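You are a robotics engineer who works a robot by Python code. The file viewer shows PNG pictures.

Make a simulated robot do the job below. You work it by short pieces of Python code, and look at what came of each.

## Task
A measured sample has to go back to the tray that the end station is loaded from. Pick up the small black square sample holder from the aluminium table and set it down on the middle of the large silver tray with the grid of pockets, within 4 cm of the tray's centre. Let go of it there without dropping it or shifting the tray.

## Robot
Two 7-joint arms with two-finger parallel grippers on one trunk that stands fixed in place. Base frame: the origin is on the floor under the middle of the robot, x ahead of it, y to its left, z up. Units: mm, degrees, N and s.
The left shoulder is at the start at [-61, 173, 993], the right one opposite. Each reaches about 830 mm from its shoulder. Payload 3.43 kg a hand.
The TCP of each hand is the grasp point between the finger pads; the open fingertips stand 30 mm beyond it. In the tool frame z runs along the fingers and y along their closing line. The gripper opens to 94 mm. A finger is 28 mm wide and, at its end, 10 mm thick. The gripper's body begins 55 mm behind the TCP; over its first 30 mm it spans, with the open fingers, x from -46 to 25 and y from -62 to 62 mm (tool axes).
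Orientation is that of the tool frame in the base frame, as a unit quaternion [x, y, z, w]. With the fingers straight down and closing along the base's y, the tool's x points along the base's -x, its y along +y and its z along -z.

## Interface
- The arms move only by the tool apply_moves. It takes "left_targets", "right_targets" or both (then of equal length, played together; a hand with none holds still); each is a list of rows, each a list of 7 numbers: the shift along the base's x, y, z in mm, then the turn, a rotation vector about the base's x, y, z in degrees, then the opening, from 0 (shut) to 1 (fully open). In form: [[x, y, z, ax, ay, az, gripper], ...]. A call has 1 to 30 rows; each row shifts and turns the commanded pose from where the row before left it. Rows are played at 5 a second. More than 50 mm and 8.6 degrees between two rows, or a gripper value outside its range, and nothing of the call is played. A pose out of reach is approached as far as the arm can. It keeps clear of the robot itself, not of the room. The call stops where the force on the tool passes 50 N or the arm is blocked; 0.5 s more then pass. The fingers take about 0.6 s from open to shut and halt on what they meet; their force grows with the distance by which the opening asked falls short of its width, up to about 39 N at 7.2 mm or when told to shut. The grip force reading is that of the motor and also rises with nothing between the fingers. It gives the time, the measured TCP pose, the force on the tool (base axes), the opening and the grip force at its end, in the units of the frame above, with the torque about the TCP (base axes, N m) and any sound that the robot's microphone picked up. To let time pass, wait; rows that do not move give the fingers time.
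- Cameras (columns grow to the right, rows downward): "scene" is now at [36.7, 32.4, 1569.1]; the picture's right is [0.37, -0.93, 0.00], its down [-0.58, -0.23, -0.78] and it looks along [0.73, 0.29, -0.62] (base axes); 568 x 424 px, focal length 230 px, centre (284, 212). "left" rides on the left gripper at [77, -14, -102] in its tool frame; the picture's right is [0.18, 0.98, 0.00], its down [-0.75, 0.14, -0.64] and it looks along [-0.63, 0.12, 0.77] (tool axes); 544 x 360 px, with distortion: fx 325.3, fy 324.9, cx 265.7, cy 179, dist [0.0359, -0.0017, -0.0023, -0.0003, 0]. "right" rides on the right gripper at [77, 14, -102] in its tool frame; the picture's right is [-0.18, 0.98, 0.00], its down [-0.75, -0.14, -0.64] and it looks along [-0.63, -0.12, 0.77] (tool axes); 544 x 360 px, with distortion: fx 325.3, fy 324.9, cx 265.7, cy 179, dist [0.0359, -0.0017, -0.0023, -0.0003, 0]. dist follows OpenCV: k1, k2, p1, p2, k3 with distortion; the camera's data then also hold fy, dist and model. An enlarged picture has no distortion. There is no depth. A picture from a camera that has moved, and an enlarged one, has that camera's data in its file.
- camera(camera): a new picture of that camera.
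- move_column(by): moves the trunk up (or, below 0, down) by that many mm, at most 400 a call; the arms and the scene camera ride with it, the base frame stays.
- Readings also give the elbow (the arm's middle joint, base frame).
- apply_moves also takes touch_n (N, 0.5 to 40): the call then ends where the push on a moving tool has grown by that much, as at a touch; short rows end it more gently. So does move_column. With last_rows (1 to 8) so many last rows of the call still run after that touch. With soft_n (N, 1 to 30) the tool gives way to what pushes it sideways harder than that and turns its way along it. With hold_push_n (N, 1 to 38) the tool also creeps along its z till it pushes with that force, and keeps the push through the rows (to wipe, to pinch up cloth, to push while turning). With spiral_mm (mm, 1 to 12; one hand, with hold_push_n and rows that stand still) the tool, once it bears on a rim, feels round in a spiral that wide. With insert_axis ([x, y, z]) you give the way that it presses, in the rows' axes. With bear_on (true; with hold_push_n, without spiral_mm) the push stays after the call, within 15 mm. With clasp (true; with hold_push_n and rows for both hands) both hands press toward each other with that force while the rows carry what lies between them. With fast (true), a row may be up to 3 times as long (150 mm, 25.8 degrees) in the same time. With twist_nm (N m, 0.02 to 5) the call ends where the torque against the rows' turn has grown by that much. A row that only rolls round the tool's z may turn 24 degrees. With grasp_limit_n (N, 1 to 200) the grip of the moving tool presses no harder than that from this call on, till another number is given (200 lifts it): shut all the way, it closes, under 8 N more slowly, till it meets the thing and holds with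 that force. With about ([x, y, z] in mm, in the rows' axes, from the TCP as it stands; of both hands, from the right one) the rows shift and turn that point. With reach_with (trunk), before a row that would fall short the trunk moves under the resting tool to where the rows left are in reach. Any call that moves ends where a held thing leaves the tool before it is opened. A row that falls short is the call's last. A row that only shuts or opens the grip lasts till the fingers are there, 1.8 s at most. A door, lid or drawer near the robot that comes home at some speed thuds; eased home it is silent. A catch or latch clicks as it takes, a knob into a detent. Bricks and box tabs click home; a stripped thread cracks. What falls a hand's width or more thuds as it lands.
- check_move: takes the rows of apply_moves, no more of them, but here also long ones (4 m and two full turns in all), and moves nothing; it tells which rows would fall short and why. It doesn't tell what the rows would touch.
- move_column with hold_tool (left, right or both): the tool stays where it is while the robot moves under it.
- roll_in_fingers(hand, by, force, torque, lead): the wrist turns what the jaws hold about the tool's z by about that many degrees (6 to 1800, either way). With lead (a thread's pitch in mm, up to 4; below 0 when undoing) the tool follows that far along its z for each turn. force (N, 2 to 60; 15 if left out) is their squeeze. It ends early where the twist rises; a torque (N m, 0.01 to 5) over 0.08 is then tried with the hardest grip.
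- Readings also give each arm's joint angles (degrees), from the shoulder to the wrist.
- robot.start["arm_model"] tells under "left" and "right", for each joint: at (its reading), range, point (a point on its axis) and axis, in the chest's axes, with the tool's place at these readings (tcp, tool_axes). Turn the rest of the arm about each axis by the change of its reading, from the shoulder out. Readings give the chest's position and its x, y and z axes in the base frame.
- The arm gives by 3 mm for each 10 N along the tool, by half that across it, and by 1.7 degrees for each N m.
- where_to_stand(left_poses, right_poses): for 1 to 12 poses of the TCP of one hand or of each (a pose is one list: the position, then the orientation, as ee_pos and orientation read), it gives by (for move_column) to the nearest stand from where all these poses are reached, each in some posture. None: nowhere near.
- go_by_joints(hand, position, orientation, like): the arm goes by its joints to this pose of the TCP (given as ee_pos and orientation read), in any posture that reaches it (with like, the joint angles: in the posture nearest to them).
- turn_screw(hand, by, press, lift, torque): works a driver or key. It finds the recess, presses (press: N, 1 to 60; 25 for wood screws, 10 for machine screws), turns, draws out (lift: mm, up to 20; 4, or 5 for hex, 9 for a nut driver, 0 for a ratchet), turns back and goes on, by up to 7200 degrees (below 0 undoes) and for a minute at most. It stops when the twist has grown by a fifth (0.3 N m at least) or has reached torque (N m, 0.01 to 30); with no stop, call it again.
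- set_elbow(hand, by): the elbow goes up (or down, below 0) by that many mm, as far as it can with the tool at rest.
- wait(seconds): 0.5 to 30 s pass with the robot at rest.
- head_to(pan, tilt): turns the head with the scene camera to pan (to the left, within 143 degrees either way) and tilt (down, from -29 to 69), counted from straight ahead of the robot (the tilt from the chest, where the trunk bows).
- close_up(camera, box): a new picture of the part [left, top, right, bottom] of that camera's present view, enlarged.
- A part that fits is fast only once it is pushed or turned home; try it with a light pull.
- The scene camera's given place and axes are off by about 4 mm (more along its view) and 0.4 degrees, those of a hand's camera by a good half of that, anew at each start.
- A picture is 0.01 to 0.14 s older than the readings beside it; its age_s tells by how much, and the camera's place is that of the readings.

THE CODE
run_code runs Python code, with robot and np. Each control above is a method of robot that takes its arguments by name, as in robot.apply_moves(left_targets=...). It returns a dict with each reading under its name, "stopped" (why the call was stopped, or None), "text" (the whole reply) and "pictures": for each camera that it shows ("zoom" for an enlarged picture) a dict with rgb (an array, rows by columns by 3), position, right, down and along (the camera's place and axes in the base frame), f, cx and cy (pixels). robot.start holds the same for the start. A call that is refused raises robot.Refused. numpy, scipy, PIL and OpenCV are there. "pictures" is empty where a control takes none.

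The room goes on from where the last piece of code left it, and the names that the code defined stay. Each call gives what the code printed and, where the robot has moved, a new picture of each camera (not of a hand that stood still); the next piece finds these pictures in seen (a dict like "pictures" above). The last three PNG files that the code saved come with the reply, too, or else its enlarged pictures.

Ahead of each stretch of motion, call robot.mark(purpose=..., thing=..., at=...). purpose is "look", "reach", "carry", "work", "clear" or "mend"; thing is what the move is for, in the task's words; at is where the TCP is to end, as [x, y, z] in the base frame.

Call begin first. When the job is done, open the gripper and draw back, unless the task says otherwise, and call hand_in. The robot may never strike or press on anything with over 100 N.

Request:
begin()

```text
The code runs in /workdir/runs/start0.
clock: 0.0
left_ee_pos: [245.0, 169.3, 1241.4]
left_orientation: [0.0, 1.0, 0.0, 0.0]
left_wrist_force: [0.3, 0.7, -0.1]
left_moment: [0.02, 0.0, 0.02]
left_gripper_width: 93.7
left_grip_force: 0.0
left_joint angles: [9.3, -2.2, 43.4, 70.6, -21.8, 113.5, 24.2]
left_elbow: [0.1, 264.0, 1300.1]
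right_ee_pos: [355.8, -72.0, 1157.5]
right_orientation: [0.0, 1.0, -0.001, 0.0]
right_wrist_force: [-0.1, 0.0, -0.7]
right_moment: [-0.01, 0.04, -0.01]
right_gripper_width: 94.0
right_grip_force: 0.2
right_joint angles: [-30.9, 19.7, 4.9, 62.7, -23.4, 101.4, 30.1]
right_elbow: [101.7, -202.2, 1271.0]
trunk travel left (down, up): [-271.0, 65.0]
chest position: [-90.7, 0.5, 997.1]
chest axes: [[0.9886, 0.0, -0.1504], [0.0, 1.0, 0.0], [0.1504, 0.0, 0.9886]]
head pan, tilt: [21.9, 38.5]
at 0 s; pictures: scene, right, left
```

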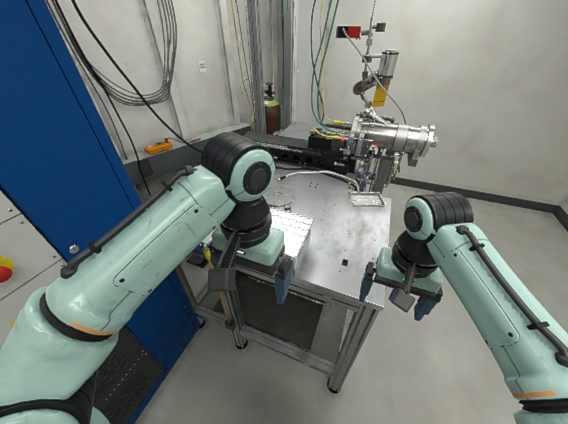

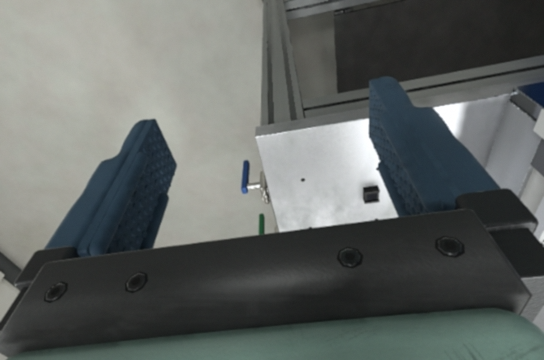

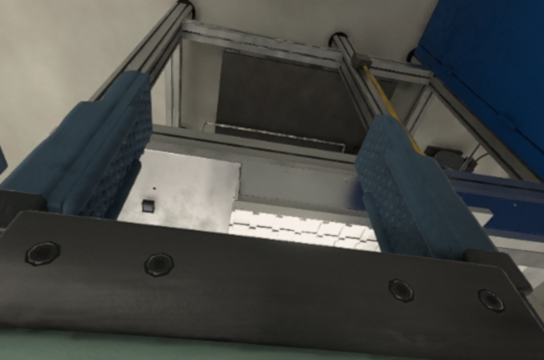

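```python
from PIL import Image
import json
S=robot.start
for k,v in S['pictures'].items():
    print(k,{a:(b if a!='rgb' else b.shape) for a,b in v.items()})
print(S['arm_model'])
z1=robot.close_up(camera='scene',box=[260,160,420,320])
z2=robot.close_up(camera='right',box=[330,160,410,220])
z3=robot.close_up(camera='left',box=[110,175,190,235])
for n,z in (('z1',z1),('z2',z2),('z3',z3)):
    p=z['pictures']['zoom']; print({a:(b if a!='rgb' else b.shape) for a,b in p.items()})
    Image.fromarray(p['rgb']).save(n+'.png')
```

```text
scene {'position': array([  36.7,   32.4, 1569.1]), 'right': array([ 0.3725, -0.928 ,  0.    ]), 'down': array([-0.578 , -0.232 , -0.7824]), 'along': array([ 0.7261,  0.2914, -0.6228]), 'f': 229.9, 'cx': 284.0, 'cy': 212.0, 'age_s': 0.025, 'rgb': (424, 568, 3)}
right {'position': array([ 279.3,  -56.5, 1259.2]), 'right': array([1.833e-01, 9.831e-01, 7.000e-04]), 'down': array([ 0.7546, -0.1411,  0.6409]), 'along': array([ 0.6301, -0.1169, -0.7676]), 'f': 325.3, 'cx': 265.7, 'cy': 179.0, 'fy': 324.9, 'dist': array([ 0.0359, -0.0017, -0.0023, -0.0003,  0.    ]), 'model': 'radial', 'age_s': 0.023, 'rgb': (360, 544, 3)}
left {'position': array([ 168.6,  154.5, 1342.5]), 'right': array([-1.842e-01,  9.829e-01,  4.000e-04]), 'down': array([0.7529, 0.1408, 0.6429]), 'along': array([ 0.6319,  0.1186, -0.766 ]), 'f': 325.3, 'cx': 265.7, 'cy': 179.0, 'fy': 324.9, 'dist': array([ 0.0359, -0.0017, -0.0023, -0.0003,  0.    ]), 'model': 'radial', 'age_s': 0.025, 'rgb': (360, 544, 3)}
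{'left': {'at': [9.27, -2.21, 43.44, 70.58, -21.78, 113.46, 24.24], 'range': [[-129.0, 129.0], [-84.0, 118.0], [-147.0, 147.0], [2.0, 147.0], [-164.0, 164.0], [-115.0, 115.0], [-172.0, 172.0]], 'point': [[30.0, 119.2, -148.5], [30.0, 173.4, 0.0], [26.3, 206.0, 91.0], [47.1, 263.6, 311.1], [109.1, 245.2, 389.5], [264.3, 168.9, 494.5], [274.8, 169.0, 425.3]], 'axis': [[0.0, 0.3429, 0.9394], [-0.161, 0.9271, -0.3384], [0.0381, -0.3368, -0.9408], [0.5612, 0.7862, -0.2587], [-0.7671, 0.3766, -0.5193], [0.4058, 0.9119, 0.062], [-0.1503, -0.0003, 0.9886]], 'slides': [False, False, False, False, False, False, False], 'tcp': [295.1, 169.0, 291.9], 'tool_axes': [[-0.9886, -0.0001, -0.1503], [-0.0001, 1.0, 0.0003], [0.1503, 0.0003, -0.9886]]}, 'right': {'at': [-30.94, 19.65, 4.86, 62.67, -23.41, 101.39, 30.11], 'range': [[-129.0, 129.0], [-84.0, 118.0], [-147.0, 147.0], [2.0, 147.0], [-164.0, 164.0], [-115.0, 115.0], [-172.0, 172.0]], 'point': [[30.0, -119.2, -148.5], [30.0, -173.4, 0.0], [57.9, -189.0, 91.3], [150.0, -202.6, 299.9], [223.7, -171.2, 362.4], [387.4, -71.7, 427.8], [398.0, -71.7, 358.6]], 'axis': [[0.0, 0.3429, -0.9394], [-0.5141, 0.8057, 0.2941], [0.2885, -0.1605, 0.9439], [-0.5807, 0.7546, 0.3058], [0.8088, 0.4916, 0.3228], [-0.4958, 0.8652, -0.0754], [0.1504, 0.0001, -0.9886]], 'slides': [False, False, False, False, False, False, False], 'tcp': [418.3, -71.7, 225.1], 'tool_axes': [[-0.9886, 0.0002, -0.1504], [0.0002, 1.0, 0.0001], [0.1504, 0.0001, -0.9886]]}}
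{'position': array([  36.7,   32.4, 1569.1]), 'right': array([ 0.3725, -0.928 ,  0.    ]), 'down': array([-0.578 , -0.232 , -0.7824]), 'along': array([ 0.7261,  0.2914, -0.6228]), 'f': 609.3, 'cx': 135.6, 'cy': 137.8, 'age_s': 0.025, 'rgb': (424, 568, 3)}
{'position': array([ 279.3,  -56.5, 1259.2]), 'right': array([1.833e-01, 9.831e-01, 7.000e-04]), 'down': array([ 0.7546, -0.1411,  0.6409]), 'along': array([ 0.6301, -0.1169, -0.7676]), 'f': 1944.2, 'cx': -348.4, 'cy': 113.1, 'age_s': 0.023, 'rgb': (358, 544, 3)}
{'position': array([ 168.6,  154.5, 1342.5]), 'right': array([-1.842e-01,  9.829e-01,  4.000e-04]), 'down': array([0.7529, 0.1408, 0.6429]), 'along': array([ 0.6319,  0.1186, -0.766 ]), 'f': 1944.2, 'cx': 958.9, 'cy': 23.6, 'age_s': 0.025, 'rgb': (358, 544, 3)}
at 0 s; pictures: z1.png, z2.png, z3.png
```

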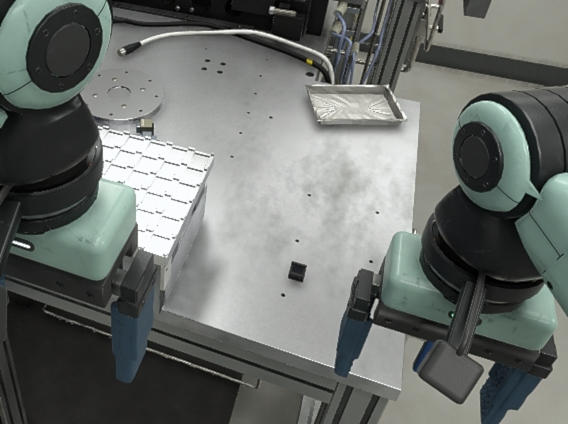

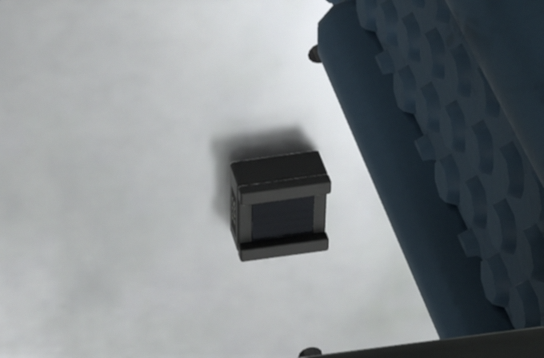

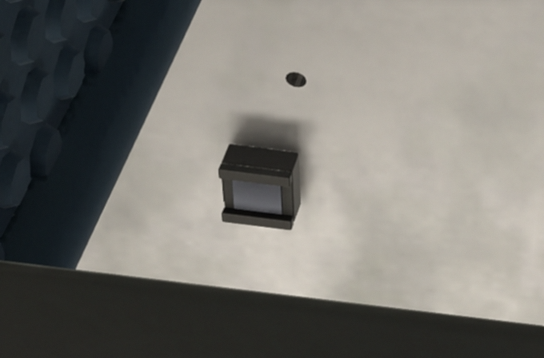

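```python
import cv2
def ray(p,u,v):
    if 'dist' in p and p.get('dist') is not None:
        K=np.array([[p['f'],0,p['cx']],[0,p.get('fy',p['f']),p['cy']],[0,0,1.]])
        x,y=cv2.undistortPoints(np.array([[[u,v]]],float),K,np.array(p['dist'],float))[0,0]
    else:
        x=(u-p['cx'])/p['f']; y=(v-p['cy'])/p['f']
    d=x*np.array(p['right'])+y*np.array(p['down'])+np.array(p['along'])
    return np.array(p['position'],float), d/np.linalg.norm(d)
def tri(rs):
    A=np.zeros((3,3));b=np.zeros(3)
    for o,d in rs:
        M=np.eye(3)-np.outer(d,d);A+=M;b+=M@o
    X=np.linalg.solve(A,b)
    return X,[round(float(np.linalg.norm(np.cross(X-o,d))),1) for o,d in rs]
def onz(p,u,v,z):
    o,d=ray(p,u,v); return o+d*(z-o[2])/d[2]
def proj(p,X):
    D=np.array(X,float)-p['position']; c=np.array([D@p['right'],D@p['down'],D@p['along']])
    if p.get('dist') is not None:
        K=np.array([[p['f'],0,p['cx']],[0,p.get('fy',p['f']),p['cy']],[0,0,1.]])
        return cv2.projectPoints(c[None],np.zeros(3),np.zeros(3),K,np.array(p['dist'],float))[0][0,0]
    return np.array([p['cx']+p['f']*c[0]/c[2],p['cy']+p['f']*c[1]/c[2]])
def zoom(cam,box,name=None,s=1):
    p=robot.close_up(camera=cam,box=box)['pictures']['zoom']
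    if name:
        im=Image.fromarray(p['rgb']); im.resize((im.width*s,im.height*s),Image.LANCZOS).save(name+'.png')
    return p
Z1=z1['pictures']['zoom'];Z2=z2['pictures']['zoom'];Z3=z3['pictures']['zoom']
print(tri([ray(Z2,283,218),ray(Z3,257,197)]))
print(tri([ray(Z2,283,218),ray(Z3,257,197),ray(Z1,298,269)]))
Z4=zoom('scene',[325,247,365,277],'z4')
Z5=zoom('scene',[245,190,345,290],'z5',2)
Z6=zoom('left',[200,150,540,300],'z6',2)
```

```text
(array([598.20190719,  28.37109283, 942.03849543]), [2.0, 2.0])
(array([595.1670869 ,  28.17328844, 942.97669529]), [0.7, 3.5, 2.9])
at 0 s; pictures: z4.png, z5.png, z6.png
```

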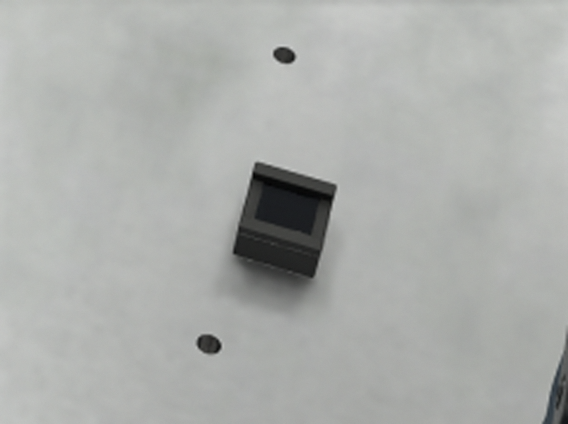

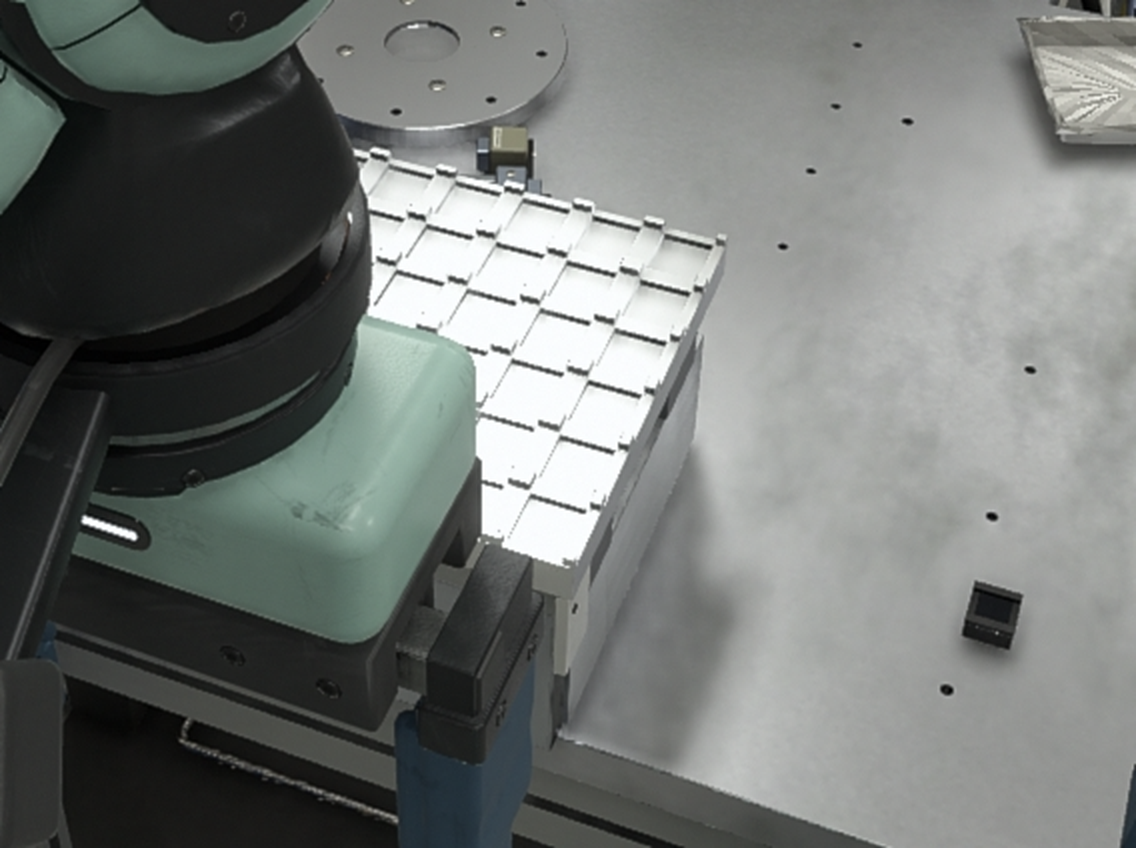

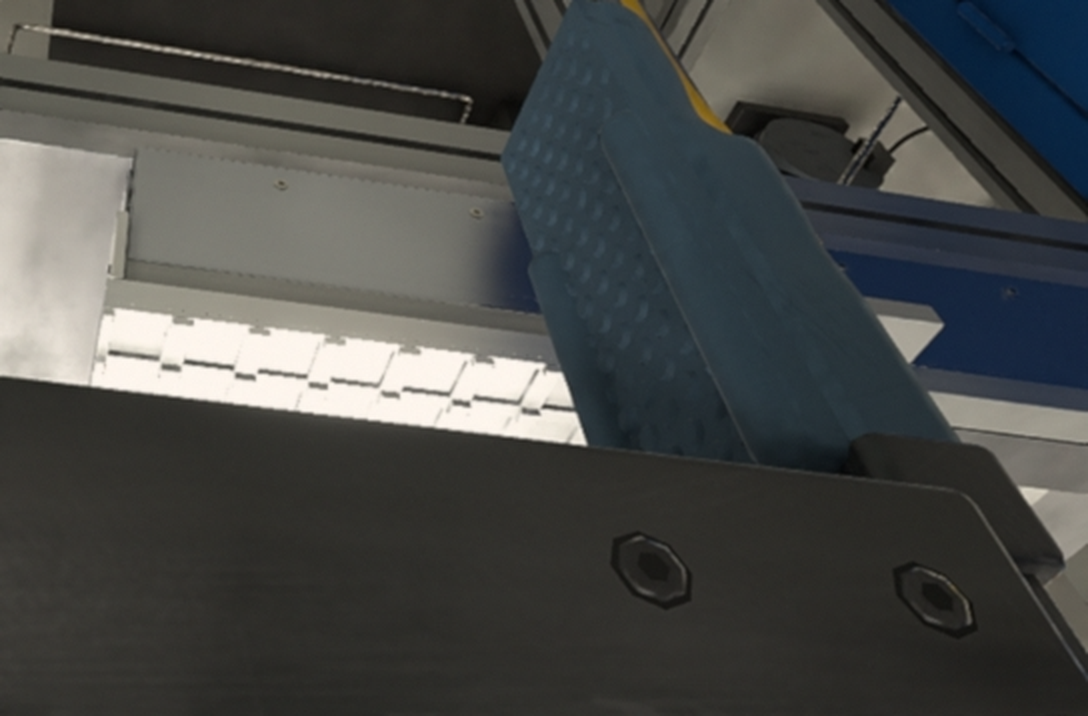

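```python
print('hole',tri([ray(Z4,208,344),ray(Z3,296,79)]),tri([ray(Z4,208,344),ray(Z3,296,79),ray(Z2,319,53)]),tri([ray(Z3,296,79),ray(Z2,319,53)]))
print('hole2',tri([ray(Z4,284,55),ray(Z2,310,354)]))
print('tray near right',tri([ray(Z5,575/2,566/2),ray(Z6,106/2,310/2)]))
print('base corner',tri([ray(Z5,560/2,735/2),ray(Z6,131/2,157/2)]))
Z7=zoom('scene',[180,195,260,275],'z7',2)
Z8=zoom('right',[351,181,391,209],'z8',2)
Z9=zoom('left',[128,192,168,220],'z9',2)
```

```text
hole (array([550.6453136 ,  39.08335933, 938.85104681]), [3.5, 3.5]) (array([557.20693807,  37.76113678, 931.77187108]), [3.9, 3.5, 0.9]) (array([560.29823821,  37.71329184, 931.27305817]), [1.5, 1.5])
hole2 (array([647.66994509,  37.06405858, 935.66870356]), [0.8, 0.8])
tray near right (array([ 458.09504525,  165.77660842, 1056.8153108 ]), [3.0, 3.0])
base corner (array([468.78831182, 170.94840578, 945.58997879]), [2.8, 2.8])
at 0 s; pictures: z7.png, z8.png, z9.png
```

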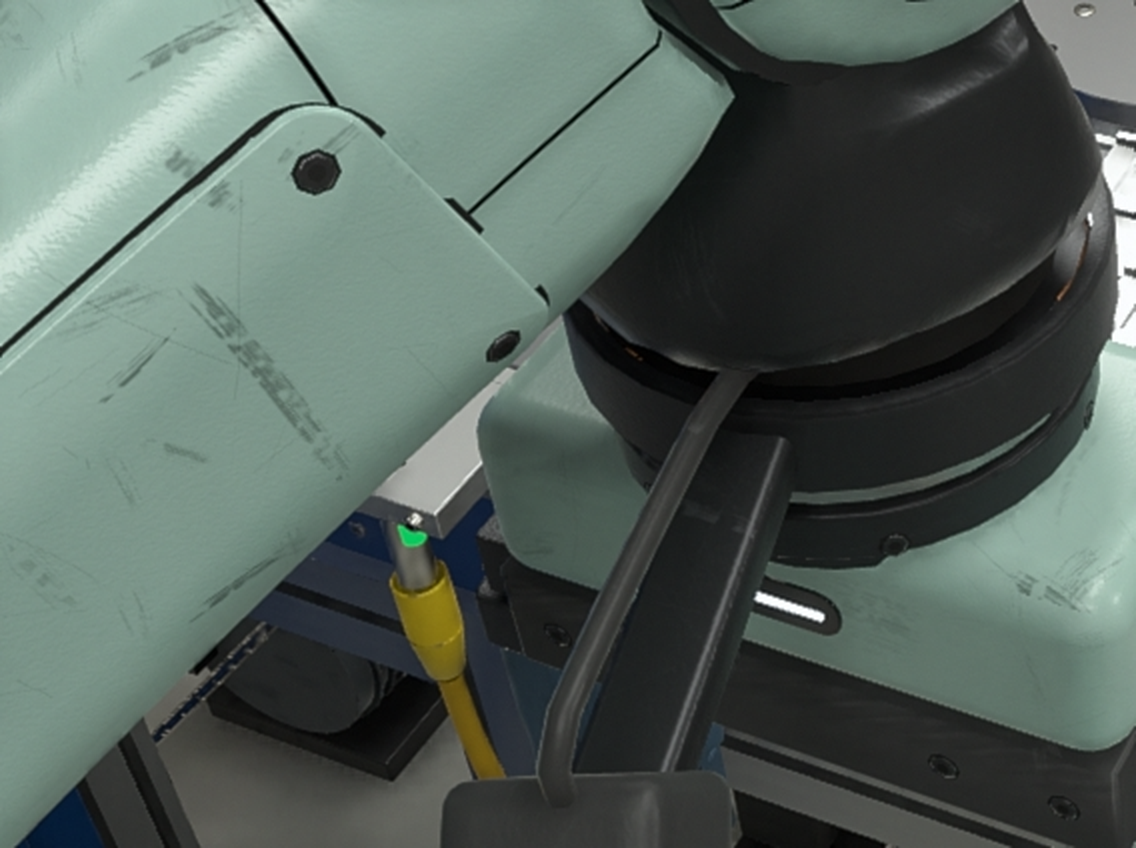

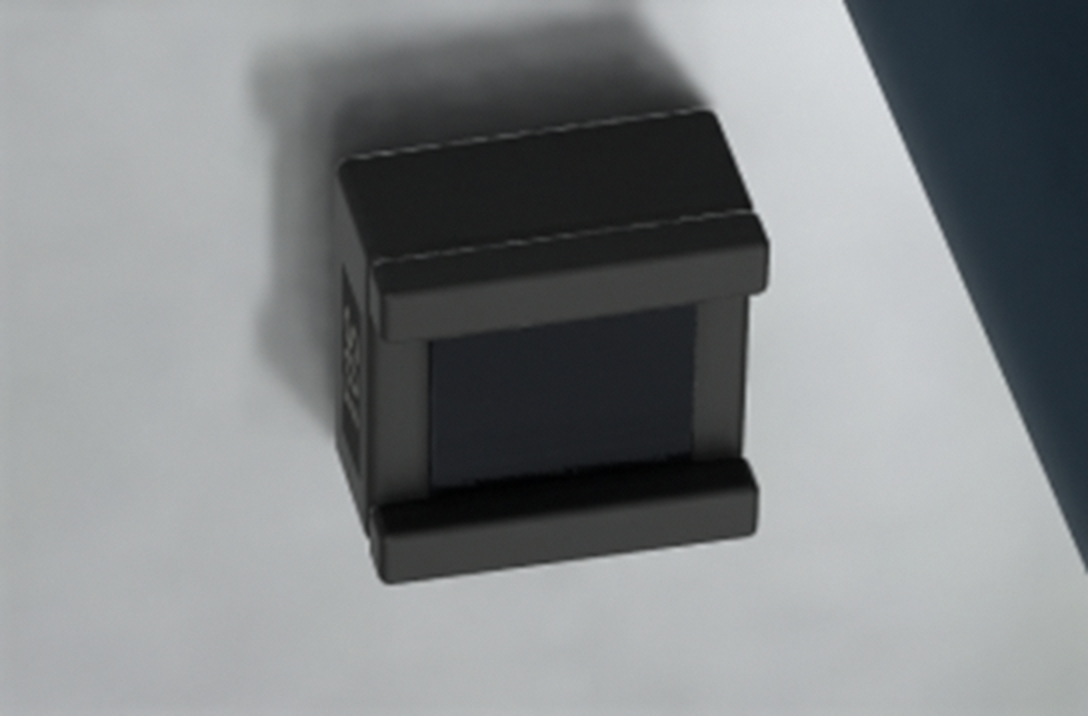

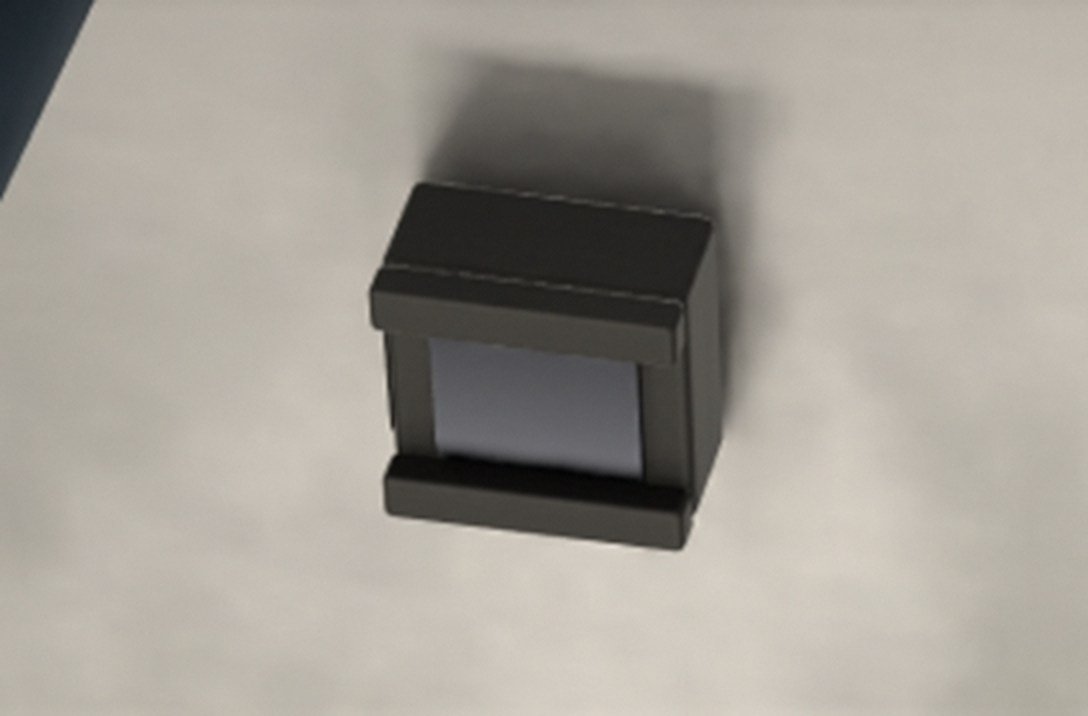

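```python
from scipy.optimize import least_squares
from scipy.spatial.transform import Rotation as R
obs={
'tnr':[('r',Z8,382/2,292/2),('l',Z9,371/2,290/2),('s',Z4,321,250)],
'tnl':[('r',Z8,769/2,243/2),('l',Z9,676/2,325/2),('s',Z4,239,229)],
'tfr':[('r',Z8,384/2,584/2),('l',Z9,385/2,514/2),('s',Z4,336,185)],
'tfl':[('r',Z8,758/2,532/2),('l',Z9,683/2,550/2),('s',Z4,256,162)],
'bnr':[('r',Z8,340/2,160/2),('l',Z9,418/2,181/2),('s',Z4,314,277)],
'bnl':[('r',Z8,712/2,108/2),('l',Z9,714/2,216/2),('s',Z4,234,254)],
'h1':[('s',Z4,208.5,344),('l',Z3,296,79),('r',Z2,319,53)],
'h2':[('s',Z4,284,55),('r',Z2,310,355)],
'trnr':[('s',Z5,575/2,566/2),('l',Z6,106/2,310/2)],
}
def cray(p,u,v,e):
    o,d=ray(p,u,v); M=np.array([p['right'],p['down'],p['along']]).T
    return o+M@e[:3], M@R.from_rotvec(np.radians(e[3:])).apply(np.linalg.solve(M,d))
def ba(obs,extra=None,verbose=True):
    names=list(obs); X0=np.concatenate([tri([ray(p,u,v) for c,p,u,v in obs[n]])[0] for n in names])
    sig={'s':np.array([2.5,2.5,4,.3,.3,.3]),'l':np.array([1.5,1.5,2.2,.17,.17,.17]),'r':np.array([1.5,1.5,2.2,.17,.17,.17])}
    def un(x): return {c:x[6*i:6*i+6] for i,c in enumerate('slr')},{n:x[18+3*i:21+3*i] for i,n in enumerate(names)}
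    def f(x):
        E,P=un(x); r=[E[c]/sig[c] for c in 'slr']
        for n in names:
            for c,p,u,v in obs[n]:
                o,d=cray(p,u,v,E[c]); r.append(np.cross(P[n]-o,d)/0.5)
        if extra: r.append(np.array(extra(P)))
        return np.concatenate(r)
    s=least_squares(f,np.r_[np.zeros(18),X0]); E,P=un(s.x)
    C=np.sqrt(np.diag(np.linalg.inv(s.jac.T@s.jac))); _,Cs=un(C)
    if verbose:
        print('cost',s.cost)
        for c in E: print(c,E[c].round(2))
        for n in P: print(n,P[n].round(1),Cs[n].round(1))
    return E,P
Za=zoom('right',[240,110,320,200],'za',2)
Zb=zoom('scene',[350,245,400,315],'zb',2)
Zc=zoom('right',[420,70,544,200],'zc',2)
E,P=ba(obs)
```

```text
cost 4.929993924473898
s [ 0.72 -2.09  2.12  0.19 -0.   -0.05]
l [ 0.39 -1.14  1.04  0.11  0.08  0.02]
r [-0.31  0.4  -1.25 -0.1  -0.03  0.04]
tnr [590.2  18.9 939.8] [5.2 1.5 5.3]
tnl [590.1  38.6 939.4] [5.1 1.5 5.2]
tfr [611.   19.  940.6] [5.5 1.6 5.4]
tfl [611.4  38.7 940. ] [5.4 1.6 5.3]
bnr [590.2  19.  929.4] [5.3 1.5 5.5]
bnl [590.6  38.5 928.7] [5.2 1.6 5.4]
h1 [562.8  38.4 927.4] [4.8 1.5 5.3]
h2 [660.7  38.9 928. ] [6.4 1.7 5.8]
trnr [ 472.6  168.8 1042.9] [5.9 2.  6.1]
at 0 s; pictures: za.png, zb.png, zc.png
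```

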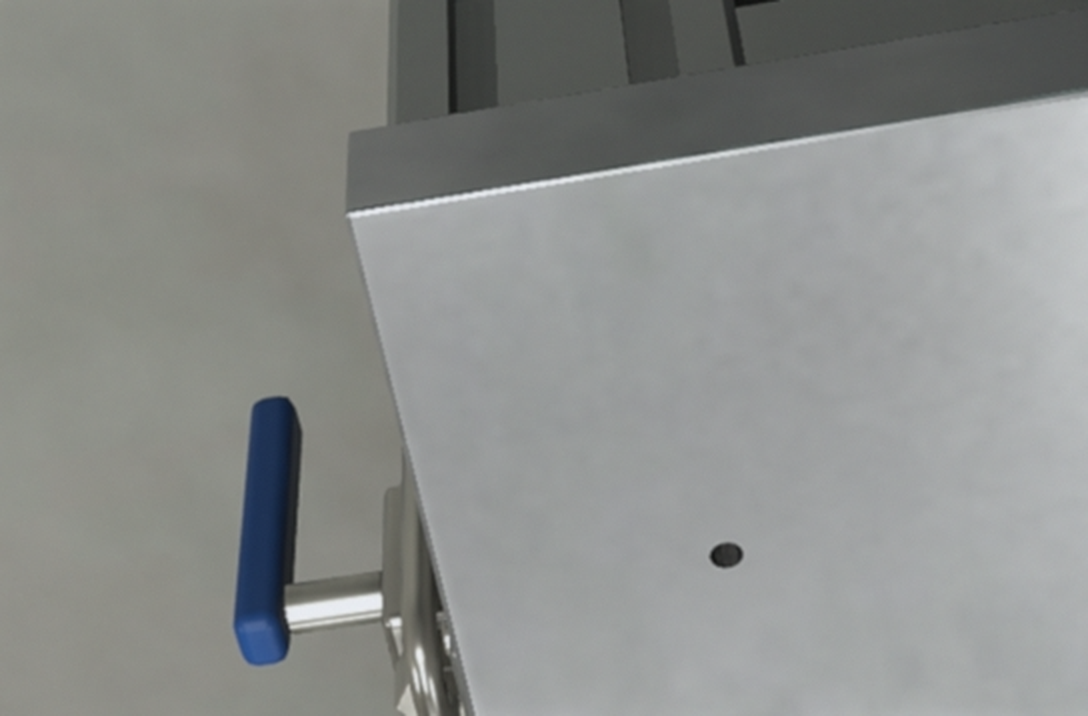

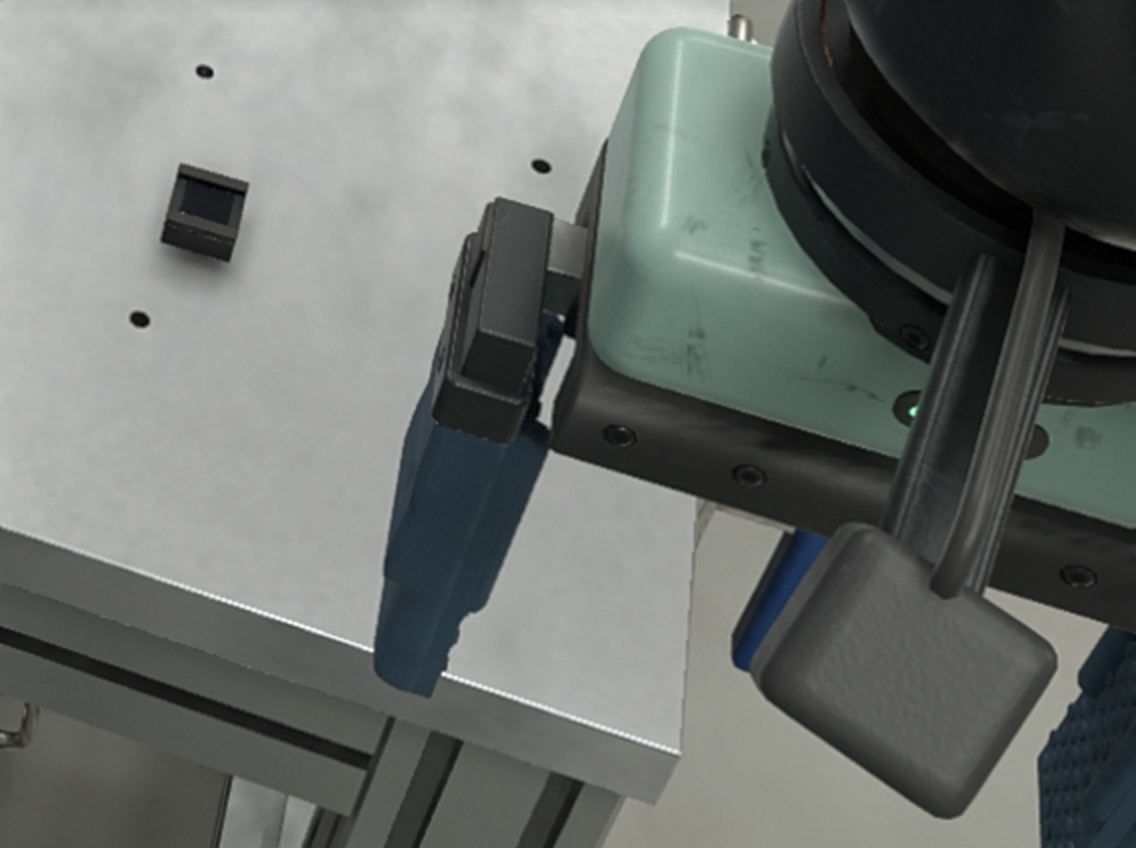

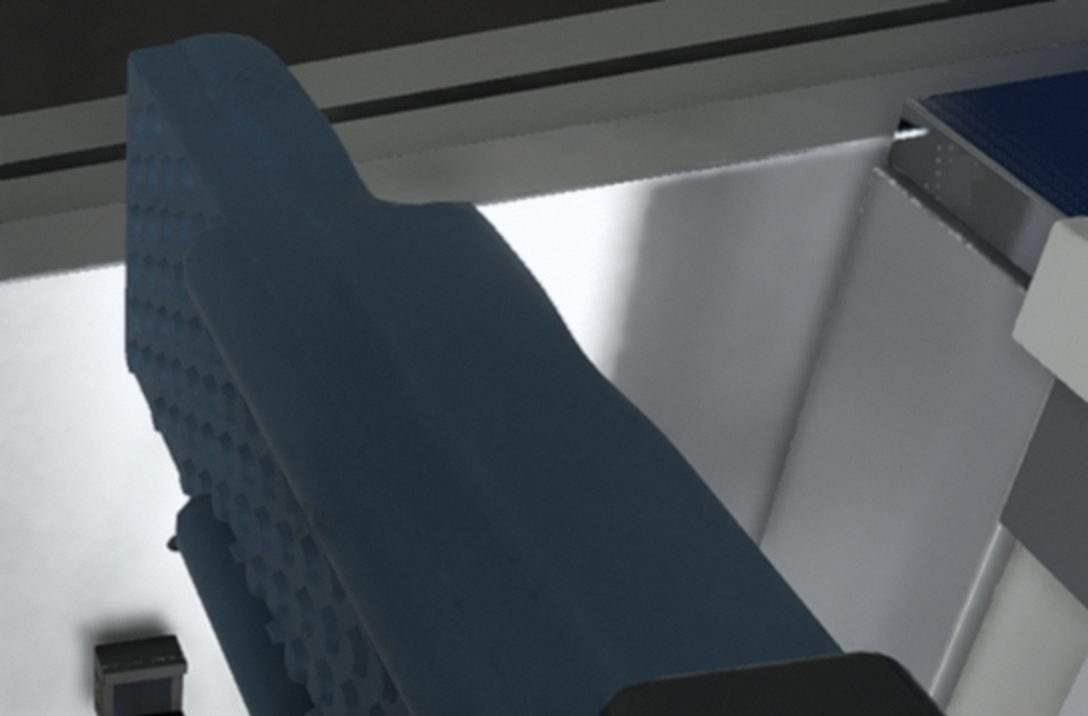

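```python
obs['tc']=[('r',Za,349/2,214/2),('s',Zb,680/2,755/2)]
obs['h3']=[('r',Za,726/2,555/2),('s',Zb,541/2,166/2)]
ex=lambda P:[(P[a][2]-P['h1'][2])/0.5 for a in ('h2','h3','tc','bnr','bnl')]
E,P=ba(obs,ex)
def conz(c,p,u,v,z):
    o,d=cray(p,u,v,E[c]); return (o+d*(z-o[2])/d[2]).round(1)
zt=P['trnr'][2]
print('far right',conz('s',Z5,724/2,237/2,zt))
for uv in [(654,219),(584,202),(515,184),(447,166),(380,149)]: print(conz('s',Z5,uv[0]/2,uv[1]/2,zt))
print('near left',conz('l',Z6,943/2,323/2,zt))
print('near',conz('l',Z6,555/2,364/2,zt))
def chk(**k):
    r=robot.check_move(**k); print(r['text'])
L0=np.array(S['left_ee_pos']);R0=np.array(S['right_ee_pos'])
g=np.array([600,29,960.]); t=np.array([580,330,1075.])
for nm,p0 in(('left',L0),('right',R0)):
    pts=[p0,g+[0,0,170],g,g+[0,0,170],t+[0,0,55],t]
    chk(**{nm+'_targets':[list(b-a)+[0,0,0,0.5] for a,b in zip(pts,pts[1:])]})
Zd=zoom('left',[420,170,544,300],'zd',2)
Ze=zoom('scene',[130,110,350,330],'ze',2)
```

```text
cost 2618.833566936411
s [ 21.6   12.04 100.11  -1.26   0.62   3.04]
l [-22.    -0.89 -16.74   0.09  -2.09   0.23]
r [ 24.69  -6.28 -30.24  -0.47   1.57  -0.97]
tnr [ 442.7   24.8 1089.9] [3.1 1.3 3.2]
tnl [ 445.2   37.3 1087.2] [3.1 1.3 3.2]
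tfr [ 454.3   24.8 1091.8] [3.2 1.3 3.2]
tfl [ 457.2   37.2 1089.1] [3.2 1.3 3.2]
bnr [ 443.3   24.9 1082.5] [3.  1.3 3.2]
bnl [ 444.    37.3 1082.1] [3.  1.3 3.2]
h1 [ 425.8   37.4 1082.4] [2.8 1.3 3.2]
h2 [ 485.    36.8 1082.8] [3.5 1.3 3.2]
trnr [ 401.6  129.3 1122.3] [4.  1.5 4.2]
tc [ 377.2  -52.2 1082.5] [2.4 1.6 3.2]
h3 [ 454.6  -22.8 1082.8] [3.1 1.5 3.2]
far right [ 530.3  124.2 1122.3]
[ 532.   145.6 1122.3]
[ 533.3  167.4 1122.3]
[ 535.2  189.7 1122.3]
[ 537.3  212.2 1122.3]
[ 539.   234.8 1122.3]
near left [ 359.7  383.2 1122.3]
near [ 399.4  274.3 1122.3]
left hand would fall short: row 1, 2, 3, 4, 5 (row 1: joint 6 at its end (1 is at the shoulder); short by 221.0 mm and 0.0 degrees; no clear posture reaches the last pose from here; with reach_with the robot looks for a place from which the rows are in reach)
right hand would fall short: row 1, 2, 3, 4, 5 (row 1: joint 6 at its end (1 is at the shoulder); short by 187.0 mm and 0.0 degrees; no clear posture reaches the last pose from here; with reach_with the robot looks for a place from which the rows are in reach)
at 0 s; pictures: scene, zd.png, ze.png
```

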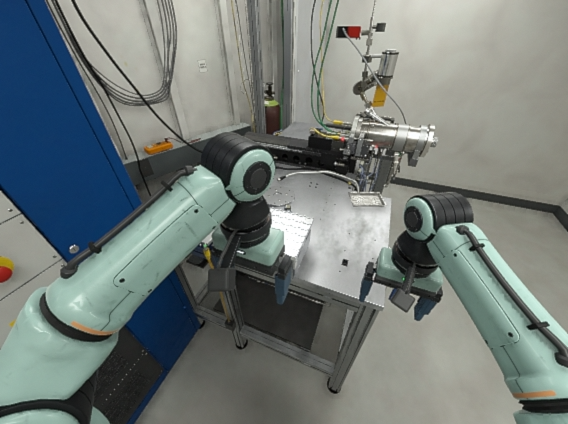

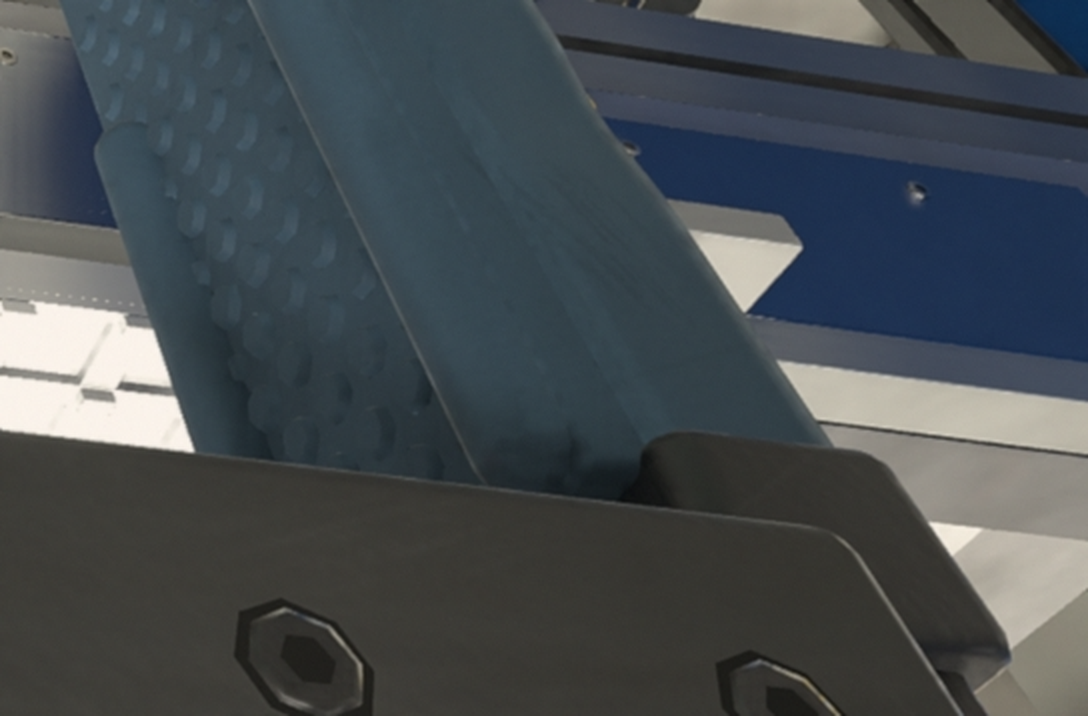

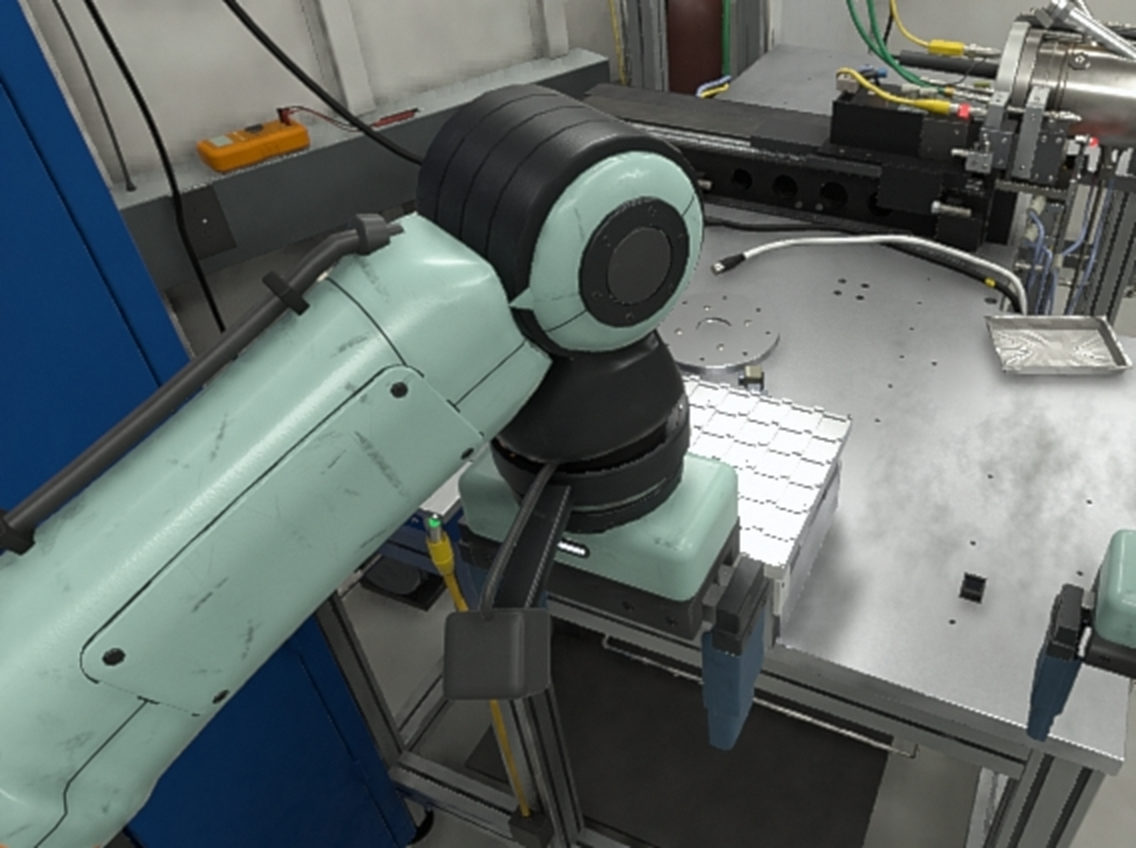

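```python
obs.pop('h3')
ex=lambda P:[(P[a][2]-P['h1'][2])/0.5 for a in ('h2','tc','bnr','bnl')]
E,P=ba(obs,ex)
zt=P['trnr'][2]
print('far right',conz('s',Z5,724/2,237/2,zt))
for uv in [(654,219),(584,202),(515,184),(447,166),(380,149)]: print(conz('s',Z5,uv[0]/2,uv[1]/2,zt))
print('near',conz('l',Z6,555/2,364/2,zt))
print('bar',conz('l',Z6,943/2,323/2,zt), conz('s',Z7,437/2,517/2,zt))
RD=R.from_quat([0,1,0,0])
def ori(tilt,yaw=0): # tilt: fingers lean forward
    return R.from_euler('z',yaw,degrees=True)*R.from_euler('y',-tilt,degrees=True)*RD
for tilt in (0,10,20,30,40):
    q=list(ori(tilt).as_quat())
    for nm in('left','right'):
        for lab,ps in (('g',[[600,29,957]]),('t',[[570,330,1070]]),('all',[[600,29,957],[580,100,1110],[570,330,1100],[570,330,1070]])):
            r=robot.where_to_stand(**{nm+'_poses':[p+q for p in ps]}); print(tilt,nm,lab,r['text'][:200].replace('\n',' '))
```

```text
cost 7.893223590026836
s [ 0.78 -2.76  4.14  0.12 -0.03 -0.21]
l [ 0.85 -1.2   1.88  0.1   0.18 -0.03]
r [-1.    0.34 -2.27 -0.11 -0.09  0.14]
tnr [595.2  19.2 934.9] [4.5 1.5 4.6]
tnl [594.9  39.2 934.8] [4.4 1.5 4.6]
tfr [616.4  19.3 935.7] [4.7 1.6 4.6]
tfl [616.6  39.2 935.3] [4.7 1.5 4.6]
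bnr [595.9  19.3 923.7] [4.4 1.5 4.6]
bnl [595.7  39.  923.6] [4.4 1.5 4.6]
h1 [566.5  38.9 923.6] [4.1 1.5 4.6]
h2 [666.1  39.3 923.5] [5.1 1.6 4.6]
trnr [ 477.2  170.3 1037.9] [5.  1.8 5.3]
tc [ 487.4 -109.2  923.5] [3.3 2.1 4.6]
far right [ 671.   172.5 1037.9]
[ 671.2  203.7 1037.9]
[ 670.8  235.4 1037.9]
[ 671.3  267.7 1037.9]
[ 671.9  300.3 1037.9]
[ 672.   332.9 1037.9]
near [ 474.8  361.6 1037.9]
bar [ 422.   508.3 1037.9] [ 421.8  446.2 1037.9]
0 left g by: None
0 left t by: None
0 left all by: None
0 right g by: None
0 right t by: None
0 right all by: None
10 left g by: None
10 left t by: None
10 left all by: None
10 right g by: None
10 right t by: None
10 right all by: None
20 left g by: None
20 left t by: None
20 left all by: None
20 right g by: None
20 right t by: None
20 right all by: None
30 left g by: None
30 left t by: None
30 left all by: None
30 right g by: None
30 right t by: None
30 right all by: None
40 left g by: 0.0
40 left t by: 0.0
40 left all by: 0.0
40 right g by: 0.0
40 right t by: None
40 right all by: None
at 0 s; pictures: scene
```

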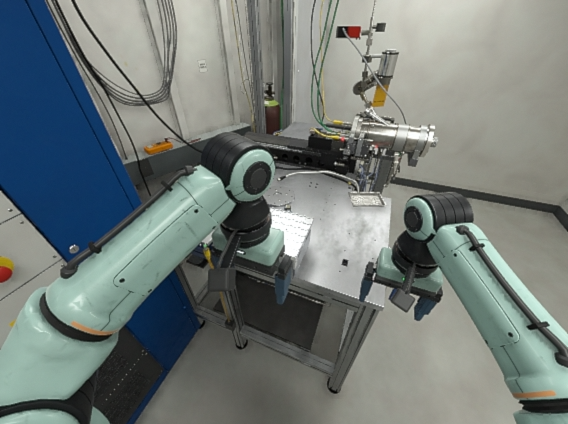

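```python
for tilt in (22,25,28,30,33,36):
    zt_=ori(tilt).apply([0,0,1])
    g=np.array([606,29,931.])-zt_*27; t=np.array([575,345,1043.])-zt_*27
    pts=[L0,np.array([480,40,1100.]),g+[-20,0,40],g,g+[-30,0,150],t+[-10,0,50],t]
    rows=[list(b-a)+[0,0,0,0.5] for a,b in zip(pts,pts[1:])]; rows[0][4]=-tilt
    print(tilt,g.round(),t.round()); chk(left_targets=rows)
Zf=zoom('left',[60,50,200,230],'zf',2)
Zg=zoom('left',[320,90,460,270],'zg',2)
Zh=zoom('scene',[262,250,312,310],'zh',2)
```

```text
22 [596.  29. 956.] [ 565.  345. 1068.]
left hand would fall short: row 4, 5, 6 (row 4: the arm is stretched; short by 75.0 mm and 0.0 degrees; the last pose is in reach with the trunk moved by 50.0 mm; with reach_with the robot looks for a place from which the rows are in reach)
25 [595.  29. 955.] [ 564.  345. 1067.]
left hand would fall short: row 4, 5, 6 (row 4: the arm is stretched; short by 29.0 mm and 0.0 degrees; another posture of the arm reaches the last pose; with reach_with the robot looks for a place from which the rows are in reach)
28 [593.  29. 955.] [ 562.  345. 1067.]
every row is in reach
30 [592.  29. 954.] [ 562.  345. 1066.]
every row is in reach
33 [591.  29. 954.] [ 560.  345. 1066.]
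every row is in reach
36 [590.  29. 953.] [ 559.  345. 1065.]
every row is in reach
at 0 s; pictures: scene, zf.png, zg.png, zh.png
```

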